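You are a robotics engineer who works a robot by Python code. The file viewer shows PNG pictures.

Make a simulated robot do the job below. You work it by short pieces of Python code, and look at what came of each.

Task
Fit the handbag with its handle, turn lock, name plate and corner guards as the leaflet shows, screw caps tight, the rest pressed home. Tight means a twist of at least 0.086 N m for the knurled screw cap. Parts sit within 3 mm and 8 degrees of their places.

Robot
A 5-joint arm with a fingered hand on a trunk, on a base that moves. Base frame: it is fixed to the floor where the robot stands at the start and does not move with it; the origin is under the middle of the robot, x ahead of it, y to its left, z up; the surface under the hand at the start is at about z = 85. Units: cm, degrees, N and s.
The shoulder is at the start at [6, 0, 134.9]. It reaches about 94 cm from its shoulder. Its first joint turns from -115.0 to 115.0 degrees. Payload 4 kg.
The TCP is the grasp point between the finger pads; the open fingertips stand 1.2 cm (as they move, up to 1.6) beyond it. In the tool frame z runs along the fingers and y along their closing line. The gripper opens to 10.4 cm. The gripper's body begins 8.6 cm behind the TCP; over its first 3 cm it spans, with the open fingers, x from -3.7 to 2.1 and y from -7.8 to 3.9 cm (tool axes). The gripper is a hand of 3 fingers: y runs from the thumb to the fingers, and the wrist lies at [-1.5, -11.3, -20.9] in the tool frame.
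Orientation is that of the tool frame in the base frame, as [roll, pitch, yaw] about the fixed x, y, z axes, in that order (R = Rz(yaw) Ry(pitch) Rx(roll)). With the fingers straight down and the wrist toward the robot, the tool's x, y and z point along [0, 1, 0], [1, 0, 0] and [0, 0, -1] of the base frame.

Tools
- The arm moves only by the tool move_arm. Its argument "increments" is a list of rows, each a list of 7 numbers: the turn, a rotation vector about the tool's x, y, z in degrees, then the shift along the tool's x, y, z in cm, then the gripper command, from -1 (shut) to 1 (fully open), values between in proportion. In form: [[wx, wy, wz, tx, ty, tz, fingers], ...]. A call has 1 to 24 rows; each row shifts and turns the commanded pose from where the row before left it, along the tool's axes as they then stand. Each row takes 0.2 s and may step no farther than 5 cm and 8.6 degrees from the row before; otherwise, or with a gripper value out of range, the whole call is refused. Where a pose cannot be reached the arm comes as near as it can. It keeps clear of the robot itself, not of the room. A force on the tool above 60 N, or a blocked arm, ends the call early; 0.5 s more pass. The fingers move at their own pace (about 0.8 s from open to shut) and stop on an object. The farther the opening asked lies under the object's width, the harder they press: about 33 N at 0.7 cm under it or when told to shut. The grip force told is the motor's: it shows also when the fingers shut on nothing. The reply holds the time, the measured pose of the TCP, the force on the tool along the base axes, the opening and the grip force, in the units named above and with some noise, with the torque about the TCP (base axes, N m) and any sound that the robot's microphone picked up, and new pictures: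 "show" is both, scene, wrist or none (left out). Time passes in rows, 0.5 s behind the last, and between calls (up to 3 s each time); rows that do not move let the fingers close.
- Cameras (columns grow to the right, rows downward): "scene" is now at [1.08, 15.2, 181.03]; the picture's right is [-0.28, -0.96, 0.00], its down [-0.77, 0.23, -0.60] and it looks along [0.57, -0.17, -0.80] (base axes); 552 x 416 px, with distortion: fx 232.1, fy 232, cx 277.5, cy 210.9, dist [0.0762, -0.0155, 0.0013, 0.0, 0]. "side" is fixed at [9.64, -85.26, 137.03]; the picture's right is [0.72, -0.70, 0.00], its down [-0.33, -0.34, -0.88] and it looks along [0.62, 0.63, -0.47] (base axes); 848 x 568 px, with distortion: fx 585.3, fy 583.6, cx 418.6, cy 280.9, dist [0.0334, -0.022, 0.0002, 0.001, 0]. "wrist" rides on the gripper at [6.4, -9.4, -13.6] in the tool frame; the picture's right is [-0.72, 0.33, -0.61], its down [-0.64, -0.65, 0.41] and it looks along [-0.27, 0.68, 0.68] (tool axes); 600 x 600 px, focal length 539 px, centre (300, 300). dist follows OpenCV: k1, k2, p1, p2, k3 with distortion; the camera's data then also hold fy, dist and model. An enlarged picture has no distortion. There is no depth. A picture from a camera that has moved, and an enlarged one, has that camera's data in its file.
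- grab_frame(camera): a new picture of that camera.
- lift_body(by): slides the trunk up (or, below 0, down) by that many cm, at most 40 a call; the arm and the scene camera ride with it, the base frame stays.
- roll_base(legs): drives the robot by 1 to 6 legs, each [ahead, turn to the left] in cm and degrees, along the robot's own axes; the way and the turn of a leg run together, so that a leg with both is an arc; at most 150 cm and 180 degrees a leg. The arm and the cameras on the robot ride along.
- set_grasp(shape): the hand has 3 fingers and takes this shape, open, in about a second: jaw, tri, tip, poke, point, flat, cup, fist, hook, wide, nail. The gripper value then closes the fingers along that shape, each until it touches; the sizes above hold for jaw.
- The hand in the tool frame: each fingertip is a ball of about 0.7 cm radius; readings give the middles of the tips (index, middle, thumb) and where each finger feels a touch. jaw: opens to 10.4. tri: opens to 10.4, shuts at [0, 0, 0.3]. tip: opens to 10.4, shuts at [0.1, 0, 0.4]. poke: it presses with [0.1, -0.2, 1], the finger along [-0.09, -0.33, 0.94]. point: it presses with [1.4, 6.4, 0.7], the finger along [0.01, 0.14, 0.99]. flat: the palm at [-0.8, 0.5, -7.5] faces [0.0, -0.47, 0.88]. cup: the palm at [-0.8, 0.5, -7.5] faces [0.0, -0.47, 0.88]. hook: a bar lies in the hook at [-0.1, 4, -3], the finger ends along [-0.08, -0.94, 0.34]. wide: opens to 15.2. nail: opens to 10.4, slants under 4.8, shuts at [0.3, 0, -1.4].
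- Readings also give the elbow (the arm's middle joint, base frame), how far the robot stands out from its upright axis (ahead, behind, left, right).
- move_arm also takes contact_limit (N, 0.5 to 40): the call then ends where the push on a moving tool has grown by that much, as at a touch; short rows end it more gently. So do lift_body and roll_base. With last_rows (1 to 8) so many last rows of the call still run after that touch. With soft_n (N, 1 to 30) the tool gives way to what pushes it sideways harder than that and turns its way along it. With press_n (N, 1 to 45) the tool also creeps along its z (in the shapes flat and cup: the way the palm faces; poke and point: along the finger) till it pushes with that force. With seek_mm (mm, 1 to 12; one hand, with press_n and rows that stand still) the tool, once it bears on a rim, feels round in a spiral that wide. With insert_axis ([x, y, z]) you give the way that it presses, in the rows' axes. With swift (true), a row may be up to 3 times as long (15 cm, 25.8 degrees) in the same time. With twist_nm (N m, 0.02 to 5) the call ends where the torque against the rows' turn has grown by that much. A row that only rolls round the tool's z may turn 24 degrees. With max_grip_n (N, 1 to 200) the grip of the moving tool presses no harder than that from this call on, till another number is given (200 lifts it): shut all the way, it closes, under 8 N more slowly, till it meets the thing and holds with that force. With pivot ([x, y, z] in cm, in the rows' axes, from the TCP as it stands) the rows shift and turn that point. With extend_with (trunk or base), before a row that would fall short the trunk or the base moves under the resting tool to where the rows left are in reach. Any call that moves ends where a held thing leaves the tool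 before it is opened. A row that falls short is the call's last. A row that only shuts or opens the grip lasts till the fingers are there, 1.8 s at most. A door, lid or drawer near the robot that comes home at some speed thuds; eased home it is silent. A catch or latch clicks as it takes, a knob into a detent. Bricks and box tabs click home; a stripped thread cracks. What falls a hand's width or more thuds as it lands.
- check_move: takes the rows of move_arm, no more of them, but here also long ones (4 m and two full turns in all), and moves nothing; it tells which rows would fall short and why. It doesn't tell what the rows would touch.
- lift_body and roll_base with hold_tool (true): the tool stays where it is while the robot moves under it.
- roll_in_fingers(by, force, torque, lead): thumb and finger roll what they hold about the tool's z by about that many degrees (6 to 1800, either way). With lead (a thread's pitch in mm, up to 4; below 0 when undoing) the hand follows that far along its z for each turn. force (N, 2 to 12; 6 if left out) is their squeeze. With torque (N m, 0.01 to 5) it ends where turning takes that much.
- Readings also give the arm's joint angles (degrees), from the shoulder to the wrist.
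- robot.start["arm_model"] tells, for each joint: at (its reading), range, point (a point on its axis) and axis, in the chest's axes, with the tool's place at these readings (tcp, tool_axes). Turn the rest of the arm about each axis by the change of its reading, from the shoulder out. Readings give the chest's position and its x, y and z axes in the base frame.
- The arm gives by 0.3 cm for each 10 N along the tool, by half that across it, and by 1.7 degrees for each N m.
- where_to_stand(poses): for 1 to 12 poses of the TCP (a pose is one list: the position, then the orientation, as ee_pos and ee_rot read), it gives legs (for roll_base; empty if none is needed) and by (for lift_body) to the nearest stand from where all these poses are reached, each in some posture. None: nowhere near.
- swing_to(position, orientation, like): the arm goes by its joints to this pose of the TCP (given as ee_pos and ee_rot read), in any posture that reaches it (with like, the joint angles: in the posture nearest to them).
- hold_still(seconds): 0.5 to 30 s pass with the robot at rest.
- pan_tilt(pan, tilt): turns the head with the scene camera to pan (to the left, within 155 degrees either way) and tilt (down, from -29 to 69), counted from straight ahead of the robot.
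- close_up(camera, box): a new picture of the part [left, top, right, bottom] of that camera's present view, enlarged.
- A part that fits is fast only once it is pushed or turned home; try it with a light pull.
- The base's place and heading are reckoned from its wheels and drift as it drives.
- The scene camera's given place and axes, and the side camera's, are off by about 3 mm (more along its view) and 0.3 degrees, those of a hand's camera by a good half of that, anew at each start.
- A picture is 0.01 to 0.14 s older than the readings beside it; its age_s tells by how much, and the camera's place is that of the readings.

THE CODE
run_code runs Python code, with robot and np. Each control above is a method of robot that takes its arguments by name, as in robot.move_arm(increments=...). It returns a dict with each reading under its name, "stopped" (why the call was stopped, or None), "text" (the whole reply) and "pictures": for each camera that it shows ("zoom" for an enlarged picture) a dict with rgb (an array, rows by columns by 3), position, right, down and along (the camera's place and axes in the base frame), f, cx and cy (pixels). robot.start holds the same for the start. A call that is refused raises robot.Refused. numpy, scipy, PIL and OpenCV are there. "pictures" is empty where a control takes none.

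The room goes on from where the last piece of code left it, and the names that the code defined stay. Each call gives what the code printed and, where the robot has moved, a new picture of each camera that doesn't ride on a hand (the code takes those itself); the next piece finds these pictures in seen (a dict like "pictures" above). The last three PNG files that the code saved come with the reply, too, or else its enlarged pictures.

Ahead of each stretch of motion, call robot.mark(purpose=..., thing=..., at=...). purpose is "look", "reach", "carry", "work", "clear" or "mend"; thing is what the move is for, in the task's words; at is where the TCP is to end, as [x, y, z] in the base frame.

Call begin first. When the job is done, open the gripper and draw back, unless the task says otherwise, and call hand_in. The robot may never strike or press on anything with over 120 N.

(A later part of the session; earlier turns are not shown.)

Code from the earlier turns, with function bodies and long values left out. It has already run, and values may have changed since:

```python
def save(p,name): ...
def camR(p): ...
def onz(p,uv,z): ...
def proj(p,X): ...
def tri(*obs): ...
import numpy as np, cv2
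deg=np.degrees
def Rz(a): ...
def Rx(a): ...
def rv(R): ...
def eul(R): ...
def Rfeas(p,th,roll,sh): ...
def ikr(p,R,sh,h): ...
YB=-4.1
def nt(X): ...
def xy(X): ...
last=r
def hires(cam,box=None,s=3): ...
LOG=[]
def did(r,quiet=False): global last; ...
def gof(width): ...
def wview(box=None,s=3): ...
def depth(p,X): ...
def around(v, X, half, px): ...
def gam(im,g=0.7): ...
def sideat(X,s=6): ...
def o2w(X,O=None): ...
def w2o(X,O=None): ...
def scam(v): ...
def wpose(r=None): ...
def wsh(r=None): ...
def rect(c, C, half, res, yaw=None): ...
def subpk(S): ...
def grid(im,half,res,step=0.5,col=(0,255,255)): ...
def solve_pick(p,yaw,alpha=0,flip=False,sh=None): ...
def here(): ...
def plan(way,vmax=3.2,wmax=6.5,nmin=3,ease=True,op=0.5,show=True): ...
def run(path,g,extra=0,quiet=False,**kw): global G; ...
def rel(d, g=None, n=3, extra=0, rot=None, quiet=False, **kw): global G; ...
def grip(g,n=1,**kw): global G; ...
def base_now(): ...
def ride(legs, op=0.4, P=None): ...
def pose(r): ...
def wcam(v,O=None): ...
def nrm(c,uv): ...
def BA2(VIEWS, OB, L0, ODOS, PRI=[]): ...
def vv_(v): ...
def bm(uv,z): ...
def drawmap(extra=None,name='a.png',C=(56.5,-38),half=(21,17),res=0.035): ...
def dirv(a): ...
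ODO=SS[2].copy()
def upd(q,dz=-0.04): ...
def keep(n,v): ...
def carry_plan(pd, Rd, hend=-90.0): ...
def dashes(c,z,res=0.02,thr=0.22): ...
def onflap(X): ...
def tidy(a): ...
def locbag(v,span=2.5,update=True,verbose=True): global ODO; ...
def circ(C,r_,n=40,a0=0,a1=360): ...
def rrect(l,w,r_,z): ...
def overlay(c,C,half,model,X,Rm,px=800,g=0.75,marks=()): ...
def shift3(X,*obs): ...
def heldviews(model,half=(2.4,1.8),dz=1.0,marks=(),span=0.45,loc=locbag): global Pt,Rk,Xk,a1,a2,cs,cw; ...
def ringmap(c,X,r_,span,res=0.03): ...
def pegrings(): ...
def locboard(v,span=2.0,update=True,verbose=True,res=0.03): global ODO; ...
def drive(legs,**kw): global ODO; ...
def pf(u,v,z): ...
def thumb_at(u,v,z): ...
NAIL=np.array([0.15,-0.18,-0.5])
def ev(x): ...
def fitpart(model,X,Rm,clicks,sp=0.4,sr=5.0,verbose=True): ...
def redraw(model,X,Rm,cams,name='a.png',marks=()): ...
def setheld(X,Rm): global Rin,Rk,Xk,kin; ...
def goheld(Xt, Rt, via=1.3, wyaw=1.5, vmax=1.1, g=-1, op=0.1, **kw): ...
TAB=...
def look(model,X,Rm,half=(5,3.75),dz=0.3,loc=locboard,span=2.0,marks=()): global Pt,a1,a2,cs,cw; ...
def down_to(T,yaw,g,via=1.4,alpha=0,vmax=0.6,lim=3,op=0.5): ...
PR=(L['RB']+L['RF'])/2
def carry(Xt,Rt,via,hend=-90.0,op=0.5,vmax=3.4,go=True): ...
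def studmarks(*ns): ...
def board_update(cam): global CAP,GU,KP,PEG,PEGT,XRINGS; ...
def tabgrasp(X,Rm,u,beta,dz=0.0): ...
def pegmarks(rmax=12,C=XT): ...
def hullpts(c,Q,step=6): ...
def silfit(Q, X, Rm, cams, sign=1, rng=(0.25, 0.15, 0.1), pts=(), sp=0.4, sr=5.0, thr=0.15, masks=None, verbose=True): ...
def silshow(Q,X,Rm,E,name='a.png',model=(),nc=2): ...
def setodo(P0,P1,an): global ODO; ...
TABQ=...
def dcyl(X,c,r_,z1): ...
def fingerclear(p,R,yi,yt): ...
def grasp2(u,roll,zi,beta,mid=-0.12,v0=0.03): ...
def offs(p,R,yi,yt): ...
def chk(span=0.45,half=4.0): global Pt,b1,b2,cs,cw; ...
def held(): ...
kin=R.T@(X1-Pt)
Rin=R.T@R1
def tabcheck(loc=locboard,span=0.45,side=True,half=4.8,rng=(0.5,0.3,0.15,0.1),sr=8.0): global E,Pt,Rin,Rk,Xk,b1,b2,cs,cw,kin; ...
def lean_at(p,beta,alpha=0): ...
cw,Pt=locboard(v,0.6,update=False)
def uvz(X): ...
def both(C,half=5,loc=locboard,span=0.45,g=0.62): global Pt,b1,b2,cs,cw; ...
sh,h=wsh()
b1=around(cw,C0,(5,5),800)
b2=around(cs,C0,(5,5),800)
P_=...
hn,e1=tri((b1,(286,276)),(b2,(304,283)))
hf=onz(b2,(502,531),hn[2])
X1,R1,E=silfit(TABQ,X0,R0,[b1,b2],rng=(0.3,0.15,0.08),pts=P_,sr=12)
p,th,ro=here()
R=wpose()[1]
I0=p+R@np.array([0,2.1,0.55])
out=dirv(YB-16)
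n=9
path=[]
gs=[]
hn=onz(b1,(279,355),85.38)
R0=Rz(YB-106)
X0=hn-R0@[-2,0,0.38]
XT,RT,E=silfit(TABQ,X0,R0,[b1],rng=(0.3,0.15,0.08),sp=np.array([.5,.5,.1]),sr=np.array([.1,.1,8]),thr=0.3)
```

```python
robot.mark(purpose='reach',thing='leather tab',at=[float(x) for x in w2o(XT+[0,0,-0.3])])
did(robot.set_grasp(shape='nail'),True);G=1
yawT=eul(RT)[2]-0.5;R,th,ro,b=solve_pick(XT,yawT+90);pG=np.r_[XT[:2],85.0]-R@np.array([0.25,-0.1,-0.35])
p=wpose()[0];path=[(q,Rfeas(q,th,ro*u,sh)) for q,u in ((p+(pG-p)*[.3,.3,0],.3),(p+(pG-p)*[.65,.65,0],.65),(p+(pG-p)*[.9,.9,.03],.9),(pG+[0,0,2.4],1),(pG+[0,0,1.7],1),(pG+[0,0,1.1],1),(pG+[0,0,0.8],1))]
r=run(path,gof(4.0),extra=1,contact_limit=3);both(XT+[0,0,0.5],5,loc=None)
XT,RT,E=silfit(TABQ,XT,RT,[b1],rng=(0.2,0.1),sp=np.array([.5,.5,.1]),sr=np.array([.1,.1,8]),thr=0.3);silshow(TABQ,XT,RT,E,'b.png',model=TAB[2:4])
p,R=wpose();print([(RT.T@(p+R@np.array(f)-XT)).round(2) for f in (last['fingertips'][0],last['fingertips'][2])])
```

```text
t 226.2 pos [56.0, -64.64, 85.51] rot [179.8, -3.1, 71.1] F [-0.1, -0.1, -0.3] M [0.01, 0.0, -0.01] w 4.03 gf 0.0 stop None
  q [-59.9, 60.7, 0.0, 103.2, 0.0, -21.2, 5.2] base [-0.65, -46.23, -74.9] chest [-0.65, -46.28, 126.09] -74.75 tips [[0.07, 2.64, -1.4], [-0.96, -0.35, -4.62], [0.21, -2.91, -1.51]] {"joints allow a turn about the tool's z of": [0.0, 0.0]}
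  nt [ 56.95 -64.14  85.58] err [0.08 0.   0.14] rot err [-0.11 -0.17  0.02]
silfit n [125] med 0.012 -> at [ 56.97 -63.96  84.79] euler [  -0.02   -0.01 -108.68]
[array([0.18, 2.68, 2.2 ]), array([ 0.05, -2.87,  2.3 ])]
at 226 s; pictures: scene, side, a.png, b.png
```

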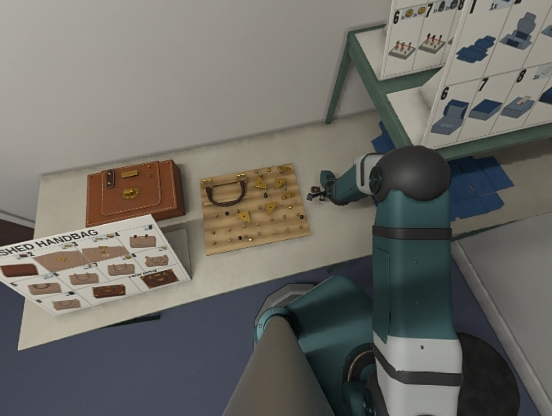

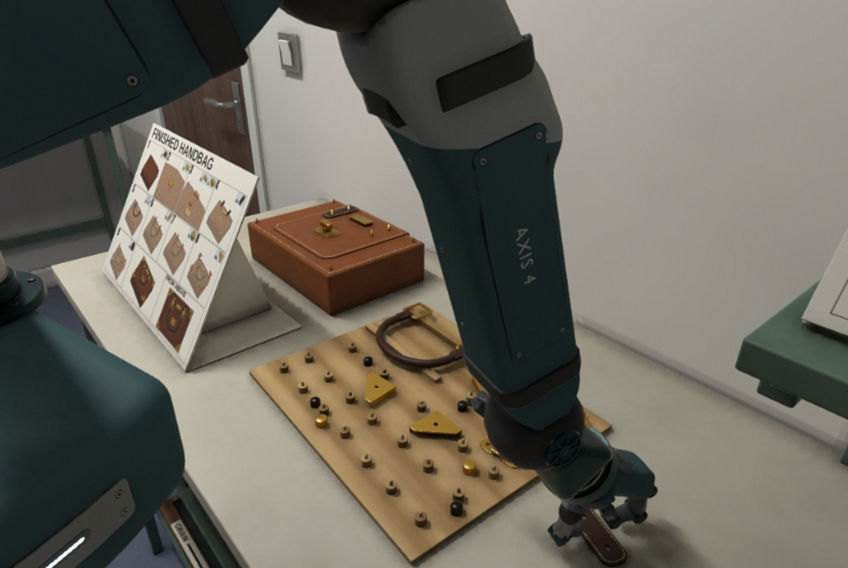

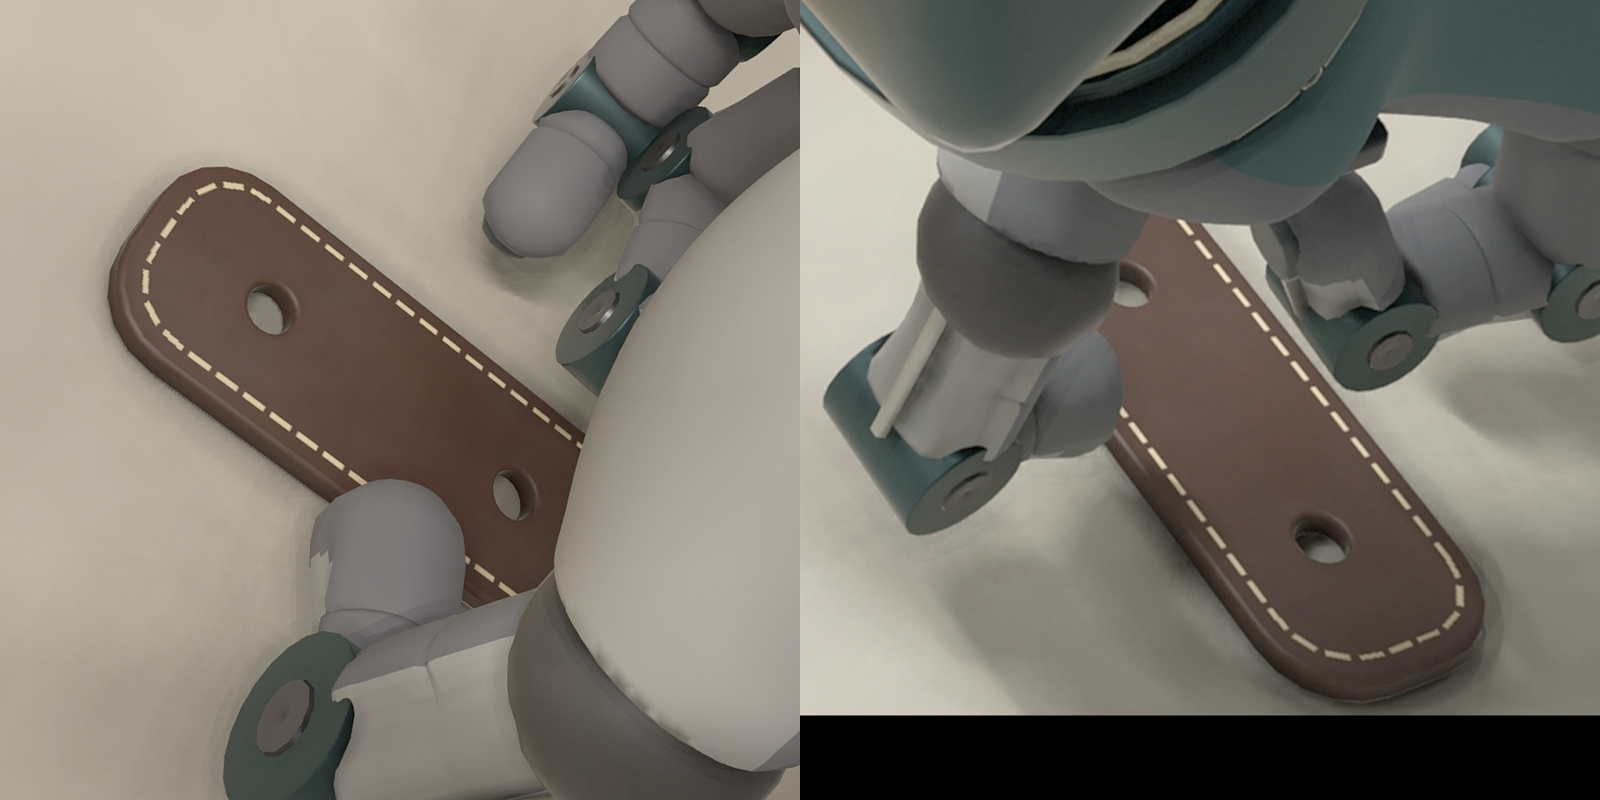

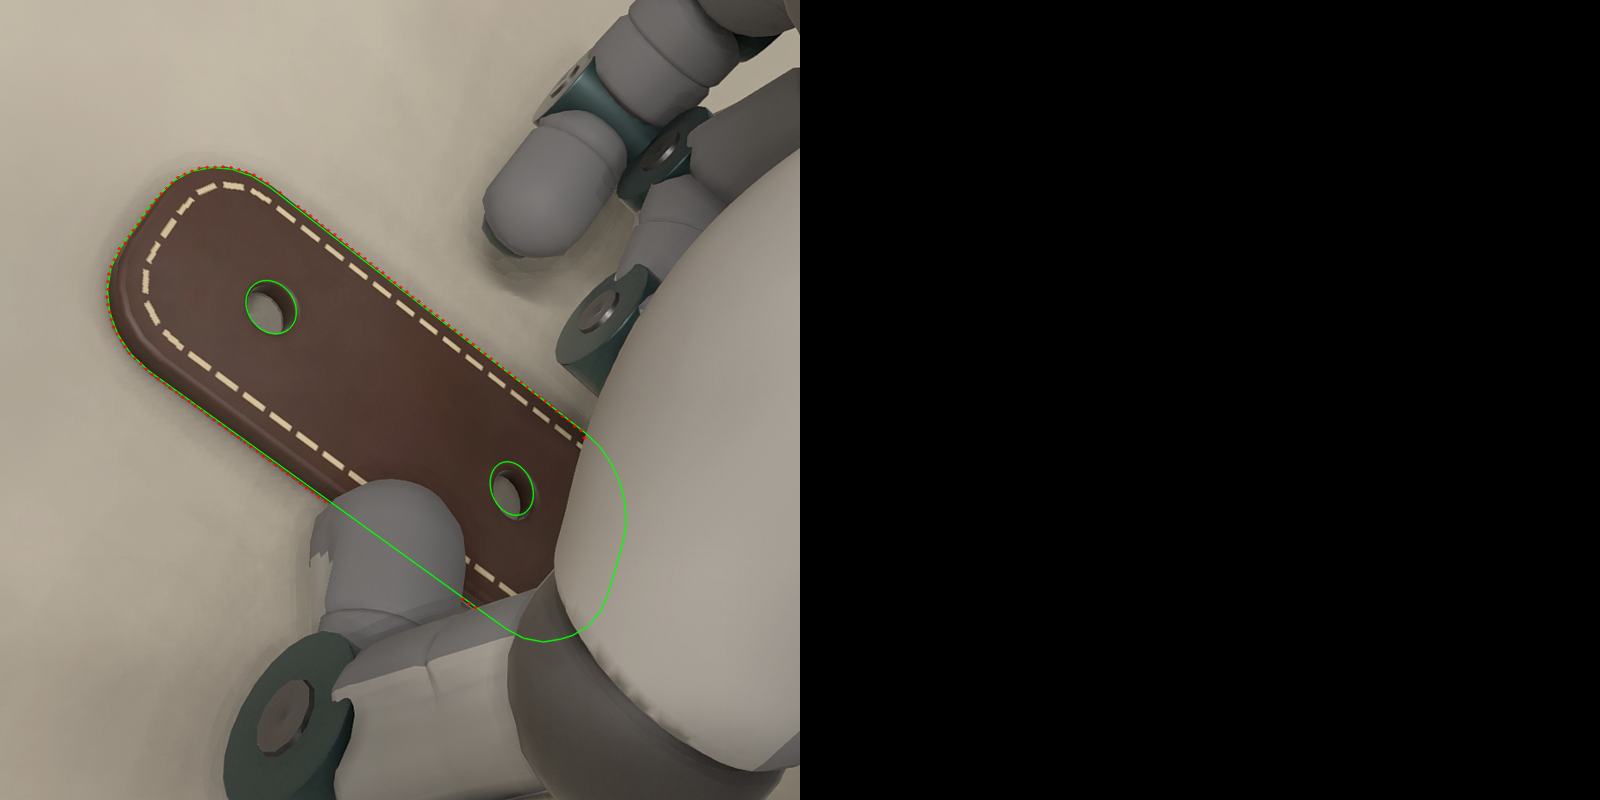

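```python
r=rel(nt(RT@[-0.12,0.03,0])+[0,0,-1.35],n=7,contact_limit=1.5);held()
z0=wpose()[0][2]
if 84.2<z0<85.0:
    r=grip(-1,2,max_grip_n=5,press_n=3);held()
    if 2.0<last['gripper_width']<3.3:
        robot.mark(purpose='carry',thing='leather tab',at=[float(x) for x in w2o(PR+[0,0,-1.5])])
        r=rel([0,0,2.4],n=4,extra=1);held()
p,R=wpose();Rk=Rz(yawT);Xk=p+R@np.array([0.25,-0.1,-0.6]);Pt=p;setheld(Xk,Rk);tabcheck(loc=None,rng=(0.4,0.25,0.15,0.1),side=False)
cs=scam(sideat(Xk));save(gam(around(cs,Xk,(5.5,4.5),1200)['rgb'],0.6),'b.png')
```

```text
t 228.3 pos [55.86, -64.5, 84.23] rot [179.8, -3.3, 71.0] F [-1.3, -0.5, 2.2] M [-0.01, -0.05, -0.03] w 4.11 gf 0.0 stop stopped in row 7: the force on the tool changed by as much as was asked; the commanded pose now lies on the row's line, as far along as the tool got
  q [-60.1, 62.5, 0.0, 102.2, 0.0, -22.1, 5.3] base [-0.65, -46.23, -75.0] chest [-0.67, -46.27, 126.08] -74.75 tips [[0.07, 2.64, -1.4], [-0.96, -0.35, -4.62], [0.07, -2.81, -1.48]] {'touch': [[0.52, 2.35, -0.7], None, None], "joints allow a turn about the tool's z of": [0.0, 0.0], 'stopped in row 7': "the force on the tool changed by as much as was asked; the commanded pose now lies on the row's line, as far along as the tool got"}
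  nt [ 56.88 -63.97  84.36] stop stopped in row 7: the force on the tool changed by as much as was aske
touch [[0.52, 2.35, -0.7], None, None] tips [[0.07, 2.64, -1.4], [-0.96, -0.35, -4.62], [0.07, -2.81, -1.48]] w 4.11
t 230.0 pos [55.88, -64.48, 84.27] rot [179.8, -3.3, 71.0] F [0.3, -0.7, 3.7] M [0.01, -0.01, 0.01] w 2.42 gf 4.8 stop None
  q [-60.1, 62.5, 0.0, 102.2, 0.0, -22.0, 5.3] base [-0.65, -46.22, -75.0] chest [-0.69, -46.28, 126.09] -74.75 tips [[0.3, 1.9, -1.27], [-0.89, -0.32, -5.28], [0.19, -2.27, -1.49]] {'mean force': [-0.51, -0.15, 3.94], 'touch': [[0.04, 1.39, -0.91], None, [-0.07, -1.59, -0.89]], "joints allow a turn about the tool's z of": [0.0, 0.0]}
touch [[0.04, 1.39, -0.91], None, [-0.07, -1.59, -0.89]] tips [[0.3, 1.9, -1.27], [-0.89, -0.32, -5.28], [0.19, -2.27, -1.49]] w 2.42
t 231.4 pos [55.87, -64.48, 86.69] rot [179.8, -3.3, 71.0] F [0.2, 0.2, 0.3] M [0.01, -0.01, -0.02] w 2.35 gf 5.0 stop None
  q [-60.1, 59.0, 0.0, 104.4, 0.0, -20.7, 5.3] base [-0.65, -46.23, -74.9] chest [-0.65, -46.28, 126.09] -74.75 tips [[0.3, 1.9, -1.27], [-0.82, -0.3, -5.66], [0.17, -2.15, -1.48]] {'touch': [[-0.08, 1.36, -0.7], None, [-0.1, -1.6, -0.73]], "joints allow a turn about the tool's z of": [0.0, 0.0]}
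  nt [ 56.85 -63.95  86.69] stop None
touch [[-0.08, 1.36, -0.7], None, [-0.1, -1.6, -0.73]] tips [[0.3, 1.9, -1.27], [-0.82, -0.3, -5.66], [0.17, -2.15, -1.48]] w 2.35
silfit n [78] med 0.019 -> at [ 58.52 -64.77  84.53] euler [  -4.52  -11.92 -115.64]
tips in tab frame [array([ 0.24, -0.28,  3.27]), array([ 0.91, -4.28,  3.  ])] turn in hand [  4.77 -11.66   7.93]
at 231 s; pictures: scene, side, a.png, b.png
```

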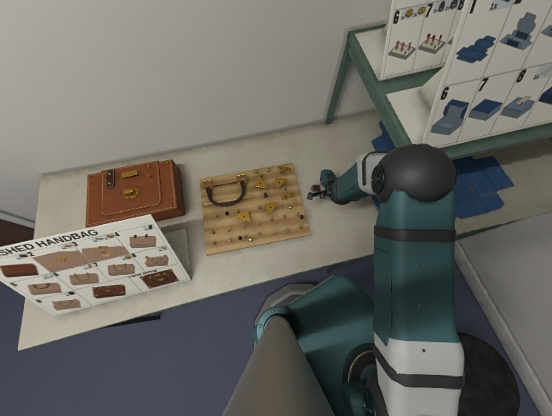

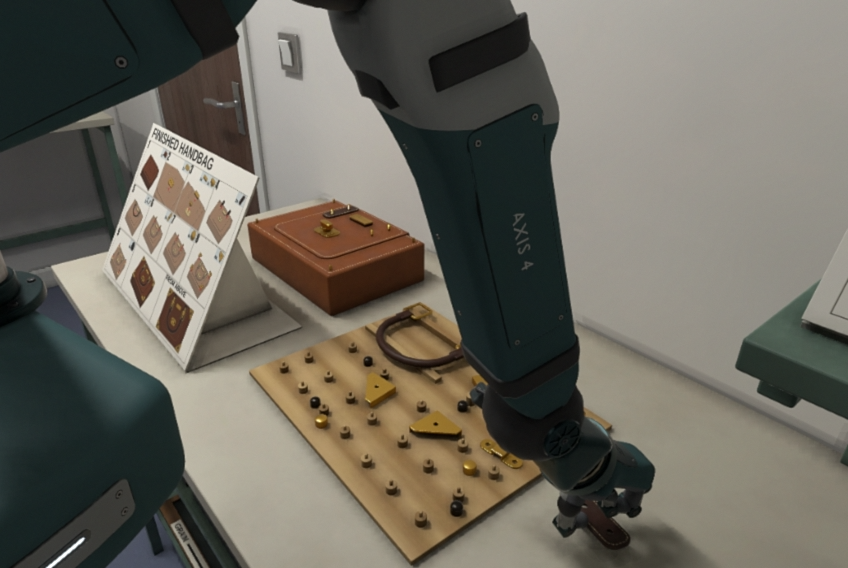

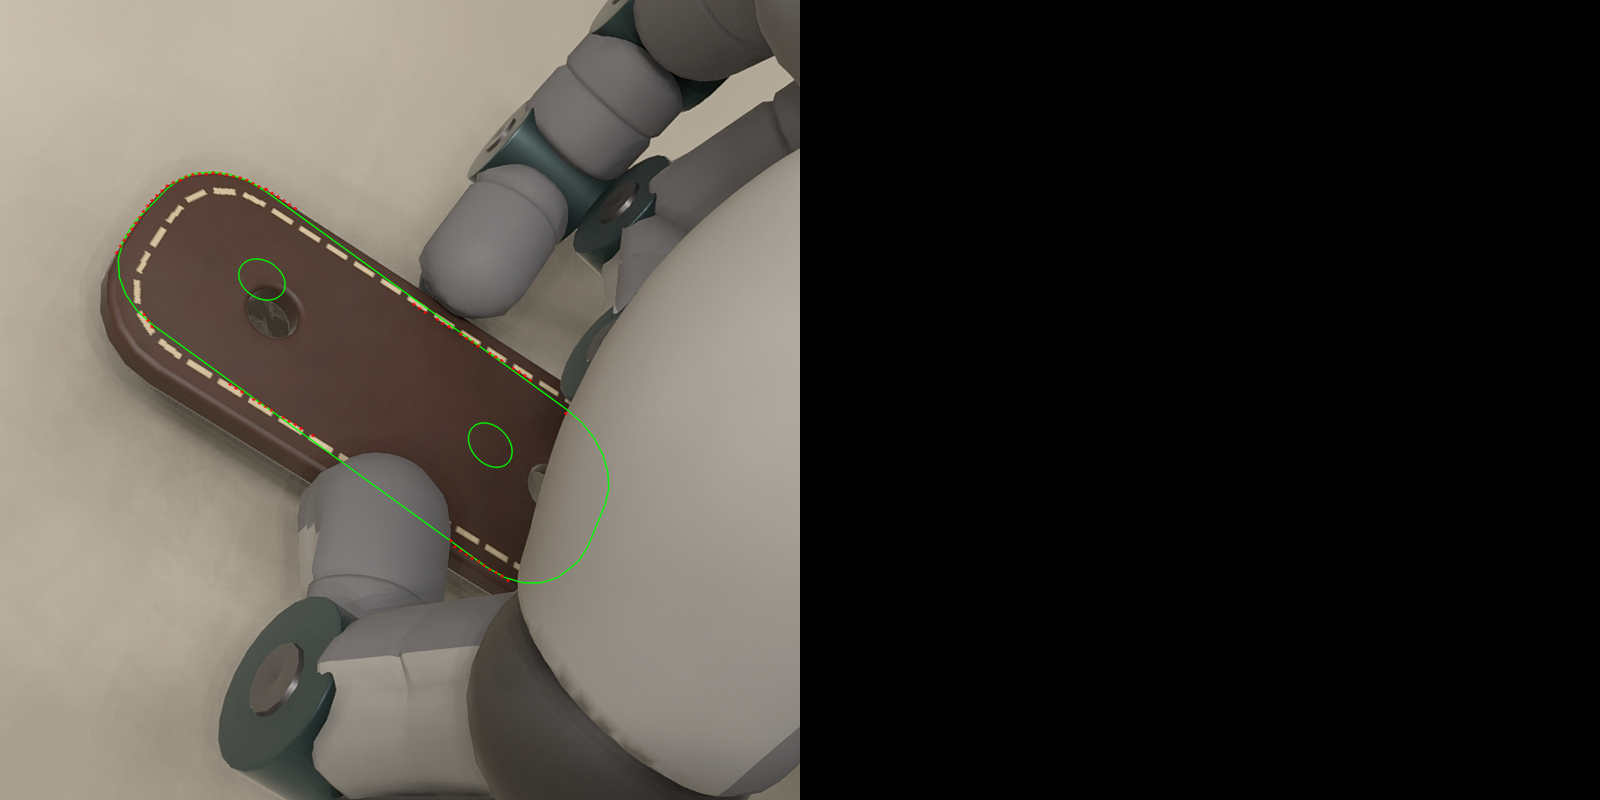

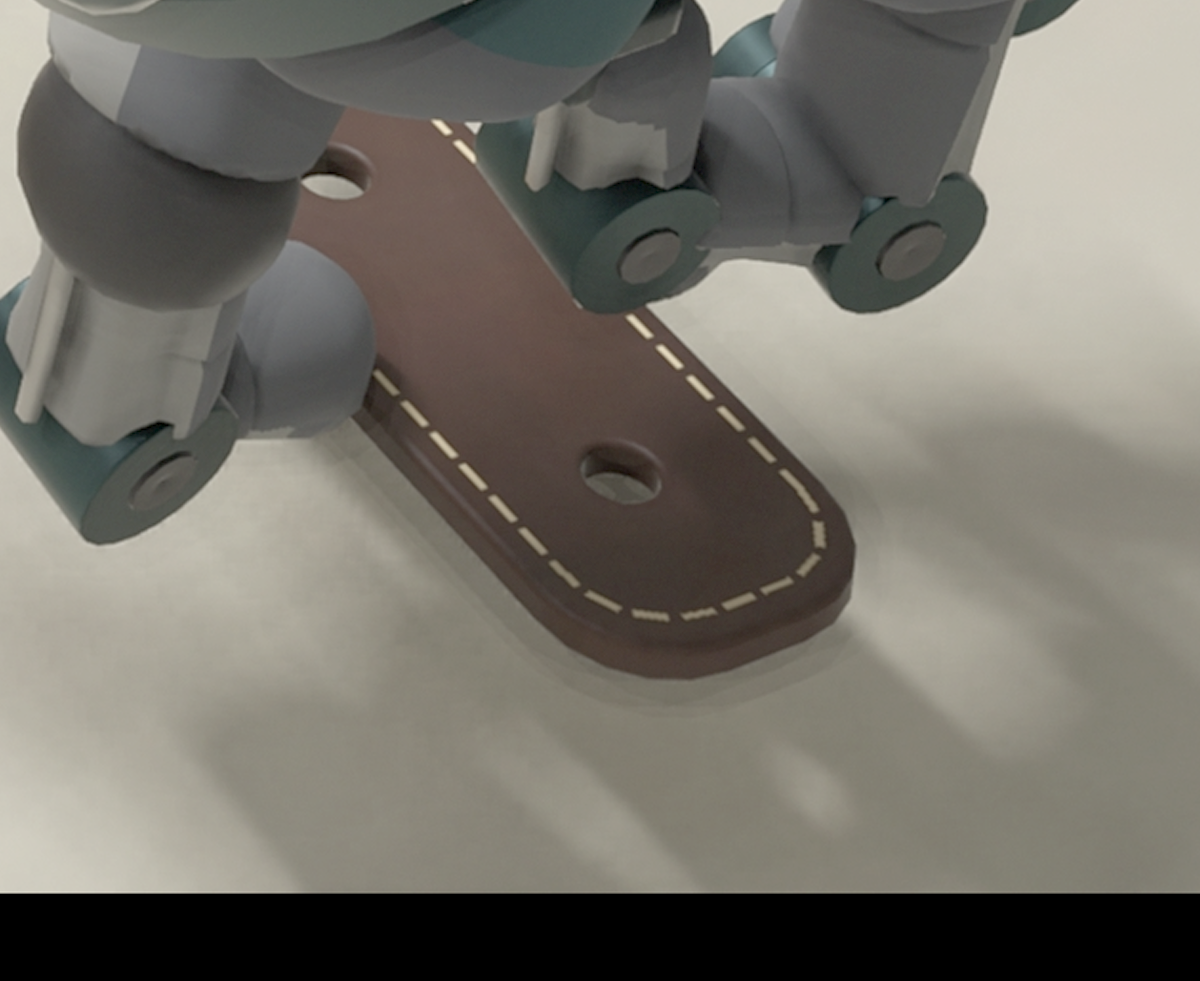

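```python
def nostitch(c,X):
    k=int(0.2*c['f']/depth(c,X))|1;o=dict(c);o['rgb']=cv2.morphologyEx(c['rgb'],cv2.MORPH_OPEN,cv2.getStructuringElement(cv2.MORPH_ELLIPSE,(k,k)));return o
p,R=wpose();Xk=p+R@np.array([0.25,-0.1,-0.6]);Rk=Rz(yawT)
b1=around(cw,Xk,(4.8,4.8),800);b2=around(cs,Xk,(5.5,4.5),1200)
P_=[(b1,np.array([-2,0,.37]),(275,311)),(b1,np.array([2,0,.37]),(553,481))]
X1,R1,E=silfit(TABQ,Xk,Rk,[nostitch(b1,Xk)],rng=(0.6,0.4,0.25,0.15,0.1),pts=P_,sp=np.array([.4,.4,.2]),sr=10,thr=0.25);silshow(TABQ,X1,R1,E,'a.png',model=TAB[2:4])
print('in hand',R.T@(X1-p),rv(R.T@R1@Rz(yawT).T@R))
# side view alone, with the position tied to the wrist fit
P2=[(b2,np.array([-2,0,.37]),(333,170)),(b2,np.array([2,0,.37]),(622,470))]
X2,R2,E=silfit(TABQ,X1,R1,[nostitch(b2,Xk)],rng=(0.6,0.4,0.25,0.15,0.1),pts=P2,sp=0.3,sr=10,thr=0.25);silshow(TABQ,X2,R2,E,'b.png',model=TAB[2:4],nc=1)
```

```text
silfit n [115] med 0.004 -> at [ 56.95 -63.95  86.82] euler [   0.35   -6.6  -107.19]
in hand [ 0.03  0.1  -0.12] [-0.36 -6.59 -1.26]
silfit n [98] med 0.003 -> at [ 57.   -64.    86.88] euler [  -1.03   -6.95 -107.2 ]
at 231 s; pictures: a.png, b.png
```

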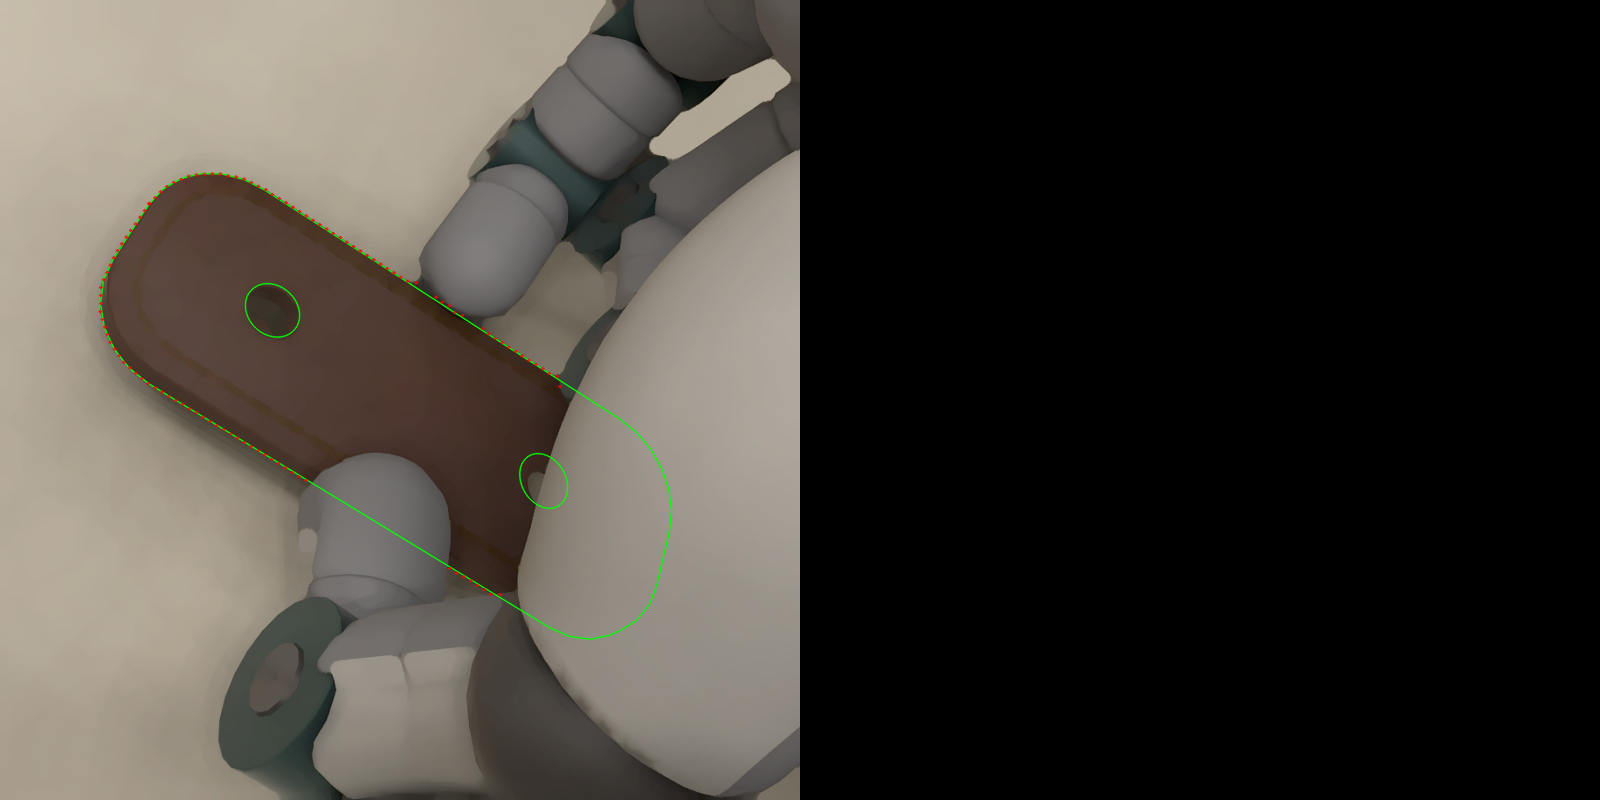

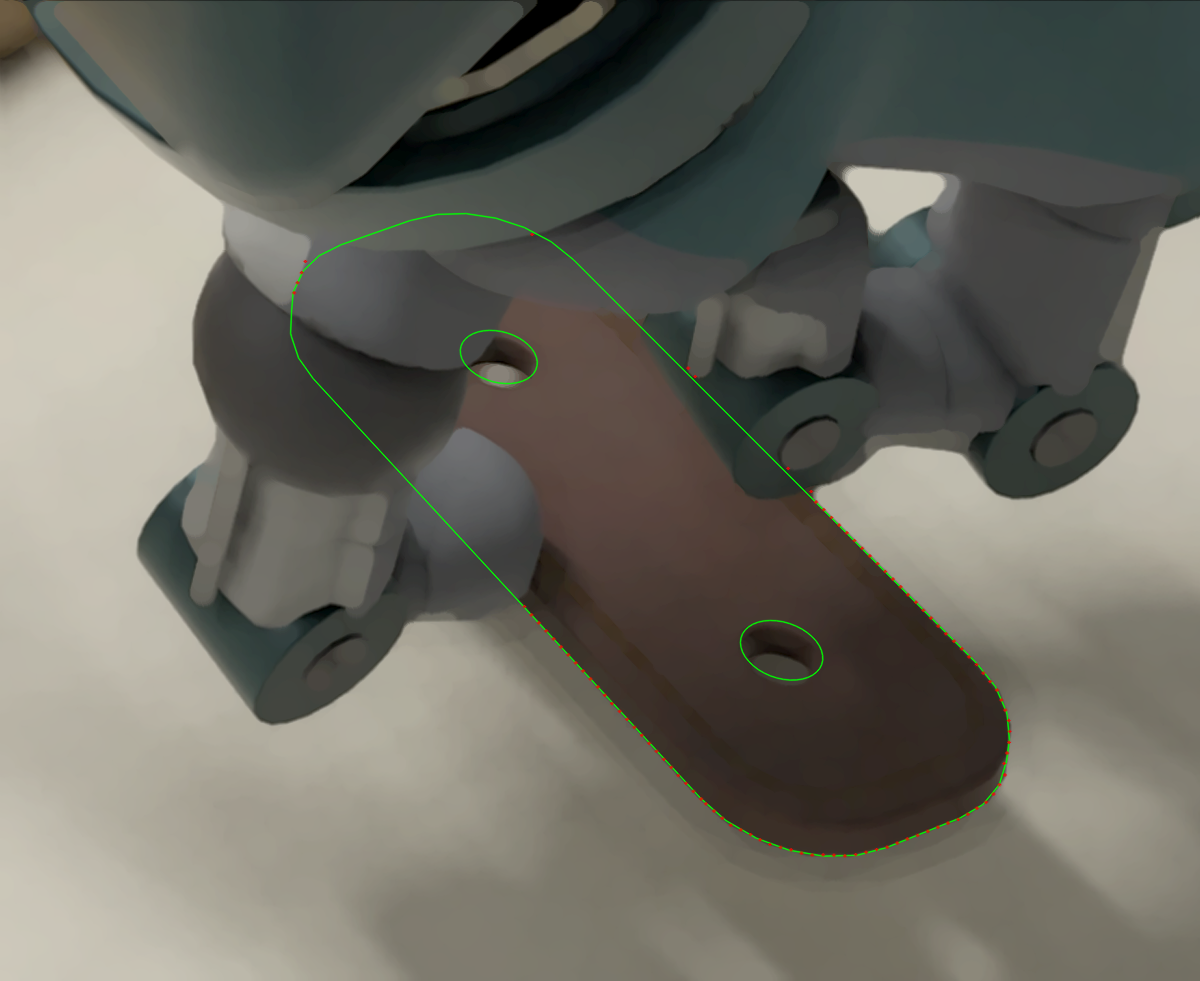

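```python
Pt=p;setheld(X1,R1);print(kin)
def tabin(show='a.png',rng=(0.3,0.15,0.1)):
    global cw,b1,Xk,Rk
    cw=wcam(wview());p,R=wpose();c0=dict(cw);c0['position']=p+R@(R_ref.T@(cw_ref['position']-p_ref));c0['right'],c0['down'],c0['along']=camR(cw_ref)@R_ref@R.T
    Xk=p+R@kin;Rk=R@Rin;b1=around(c0,Xk,(4.8,4.8),800)
    Xk,Rk,E=silfit(TABQ,Xk,Rk,[nostitch(b1,Xk)],rng=rng,sp=np.array([.4,.4,.3]),sr=10,thr=0.25);silshow(TABQ,Xk,Rk,E,show,model=TAB[2:4],nc=1)
    print('in hand',R.T@(Xk-p),'turn',rv(R.T@Rk@Rin.T))
cw_ref=dict(cw);p_ref,R_ref=wpose()
did(robot.hold_still(seconds=3),True);held();tabin()
save(gam(around(cw,Xk+[0,0,0.5],(2.6,2.6),1100)['rgb'],0.55),'b.png')
```

```text
[ 0.03  0.1  -0.12]
touch [[-0.08, 1.38, -0.69], None, [-0.05, -1.53, -0.69]] tips [[0.3, 1.9, -1.27], [-0.82, -0.3, -5.66], [0.17, -2.15, -1.48]] w 2.35
silfit n [114] med 0.003 -> at [ 56.94 -63.94  86.84] euler [   0.58   -6.4  -107.19]
in hand [ 0.04  0.08 -0.15] turn [-0.23  0.2  -0.04]
at 234 s; pictures: scene, side, a.png, b.png
```

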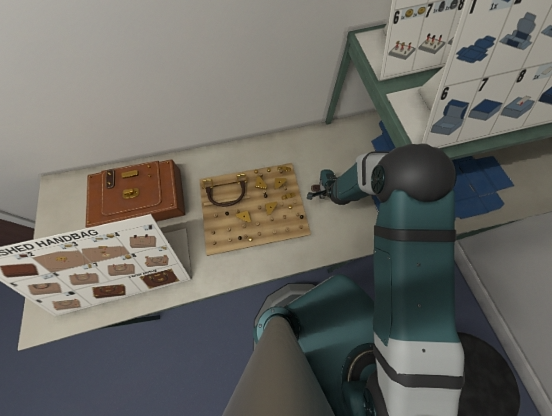

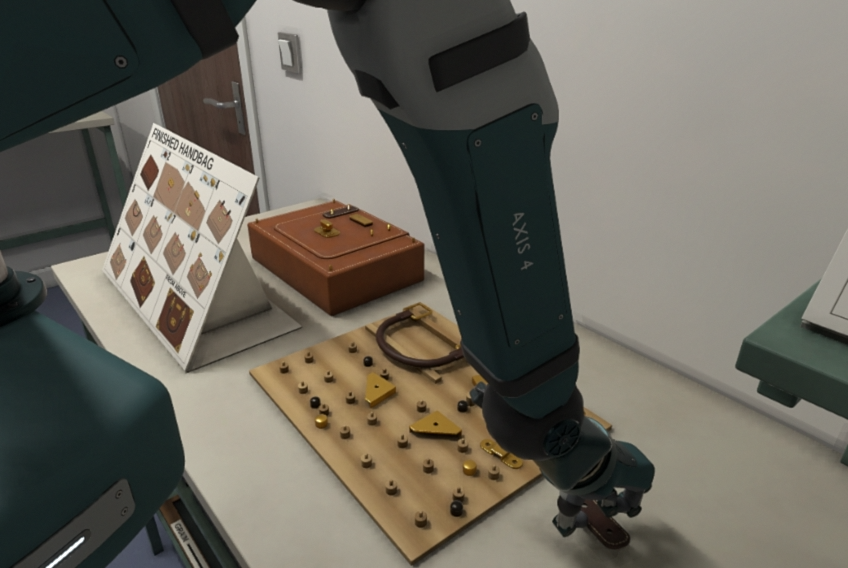

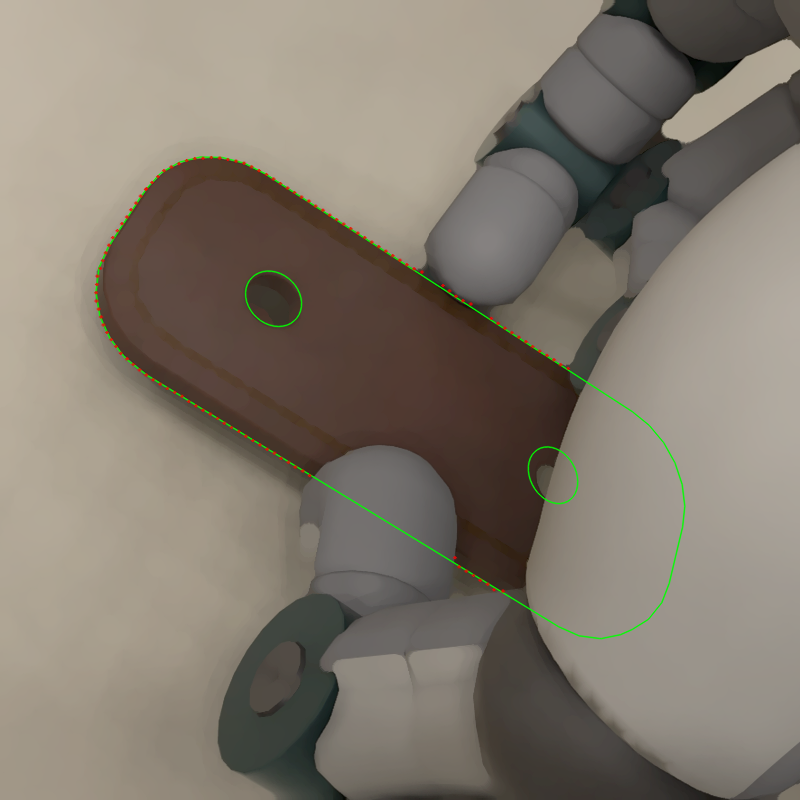

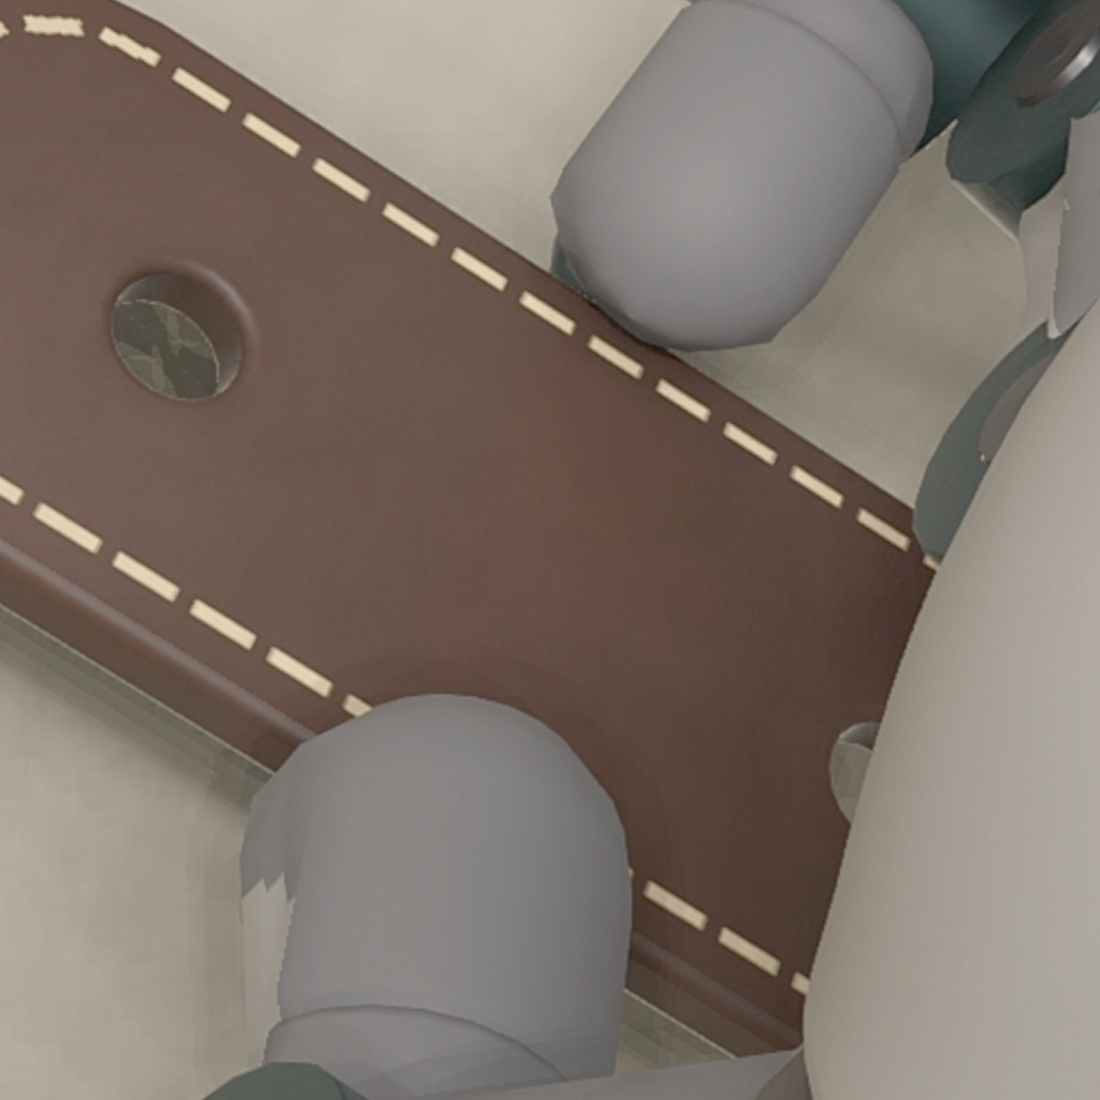

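```python
a=cv2.cvtColor(cw_ref['rgb'],cv2.COLOR_RGB2GRAY).astype(np.float32);b=cv2.cvtColor(cw['rgb'],cv2.COLOR_RGB2GRAY).astype(np.float32)
for q in ([-3,0,.4],[-1.5,1.2,.4],[-1.5,-1.2,.4]):
    u,v=proj(cw,Xk+Rk@np.array(q)).astype(int);S=cv2.matchTemplate(b[v-70:v+70,u-70:u+70],a[v-50:v+50,u-50:u+50],cv2.TM_CCOEFF_NORMED);print((subpk(S)[0]-20)*depth(cw,Xk)/cw['f'])
def scenecam(c):
    o=dict(c);o['position']=o2w(c['position']);o['right'],o['down'],o['along']=camR(c)@Rz(ODO[2]).T;return o
S1=scam(hires('side',[0,0,330,330],3));save(gam(S1['rgb'],0.8),'a.png')
c=robot.start['pictures']['scene'];save(grid(rect(c,xy([40,60,0]),(80,80),0.16),(80,80),0.16,10)[:, :],'b.png')
print(last['stands out'],base_now())
```

```text
[-0.  0.]
[-0.  0.]
[-0.  0.]
[37.1, 28.6, 55.3, 32.6] (array([  0.22, -46.06]), np.float64(-74.40034142768))
at 234 s; pictures: a.png, b.png
```

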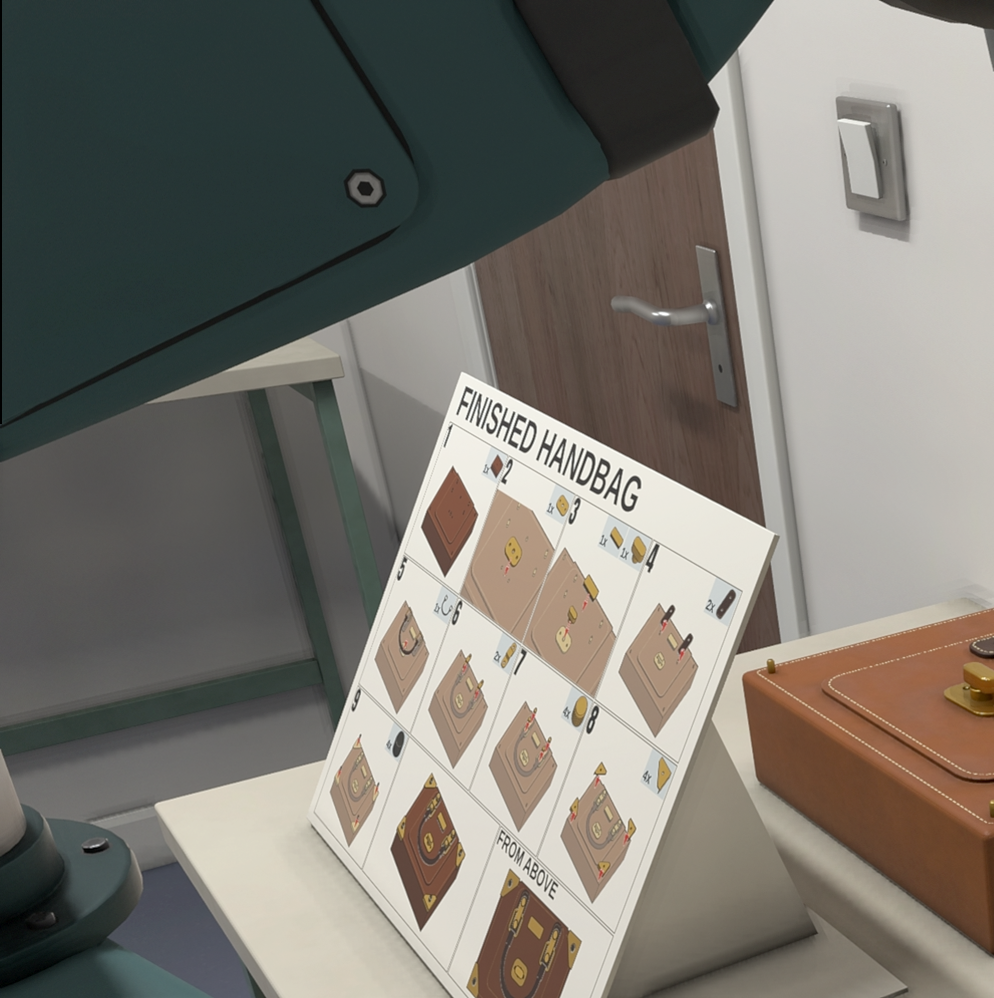

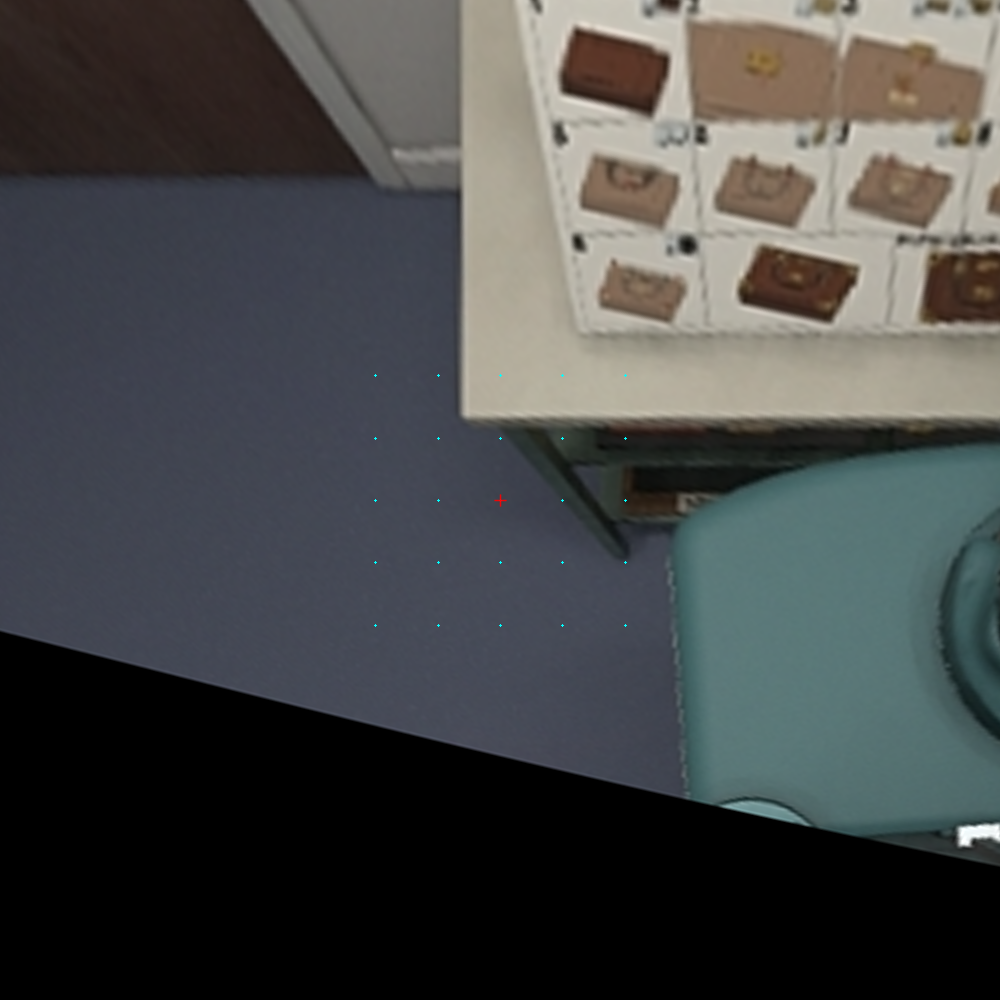

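```python
setheld(Xk,Rk) if False else None
sh,h=wsh();pc=sh+dirv(h+97)*58;pc[2]=118
R,th,ro,y=lean_at(pc,-10);print(nt(pc),th,ro,'tab normal',nt((R@Rin)[:,2]))
p=wpose()[0]
path=plan([(p+xy([-0.5,2.5,8]),th,ro),(pc,th,ro)],vmax=4.0,op=0.3)
legs=[[-45,-15.6],[-43.6,0],[-56.5,-90]];ride(legs,0.3,path[-1])
r=run(path,-1,quiet=True);held()
if not r['stopped'] and last['gripper_width']>2: r=drive(legs);held()
c=scenecam(hires('scene',None,2));save(grid(rect(c,xy([50,40,85]),(60,50),0.1),(60,50),0.1,10),'a.png')
```

```text
[ 55.38 -29.55 118.  ] 38.140153550643326 16.330754092471143 tab normal [-0.01 -0.    1.  ]
rows 14 clear {'fore': 33.9, 'upper': 54.1, 'hand': 23.9, 'cam': 25.5, 'tip': 20.6, 'fing': 22.2} qmin [-95.  19. 106. -20.   8.  42.] qmax [-60.3  56.2 118.8  15.2  16.3  47.6]
legs [[-45.0, -15.6], [-43.6, 0.0], [-56.5, -90.0]] end base [30.12 77.97] -180.0 tcp [ 31.18  20.4  118.  ] clear {'fore': 24.3, 'upper': 47.5, 'hand': 11.5, 'cam': 20.2, 'tip': 4.9, 'fing': 8.6}
  nt [ 55.43 -29.67 118.02] err [ 0.05 -0.12  0.02] rot err [-0.07 -0.31  0.04]
touch [[-0.25, 1.42, -0.79], None, [-0.02, -1.66, -0.71]] tips [[0.25, 1.79, -1.43], [-0.82, -0.3, -5.66], [0.35, -2.19, -1.35]] w 2.38
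t 246.9 pos [31.78, 17.75, 117.96] rot [179.6, -10.0, -6.8] F [-0.3, 0.7, -0.4] M [-0.01, -0.03, 0.01] w 2.43 gf 5.0 stop None
  q [-94.5, 20.0, 0.0, 107.0, 0.0, 14.5, 16.2] base [29.33, 75.68, -178.5] chest [29.42, 75.41, 126.0] -178.58 tips [[0.28, 1.92, -1.26], [-0.82, -0.3, -5.66], [0.21, -2.11, -1.51]] {'touch': [[-0.19, 1.51, -0.67], None, [-0.17, -1.45, -0.86]], 'cut short': 'leg 3'}
  base [30.28 78.86] -179.68674080338687 tcp [ 31.54  21.19 117.98]
touch [[-0.19, 1.51, -0.67], None, [-0.17, -1.45, -0.86]] tips [[0.28, 1.92, -1.26], [-0.82, -0.3, -5.66], [0.21, -2.11, -1.51]] w 2.43
at 247 s; pictures: scene, side, a.png
```

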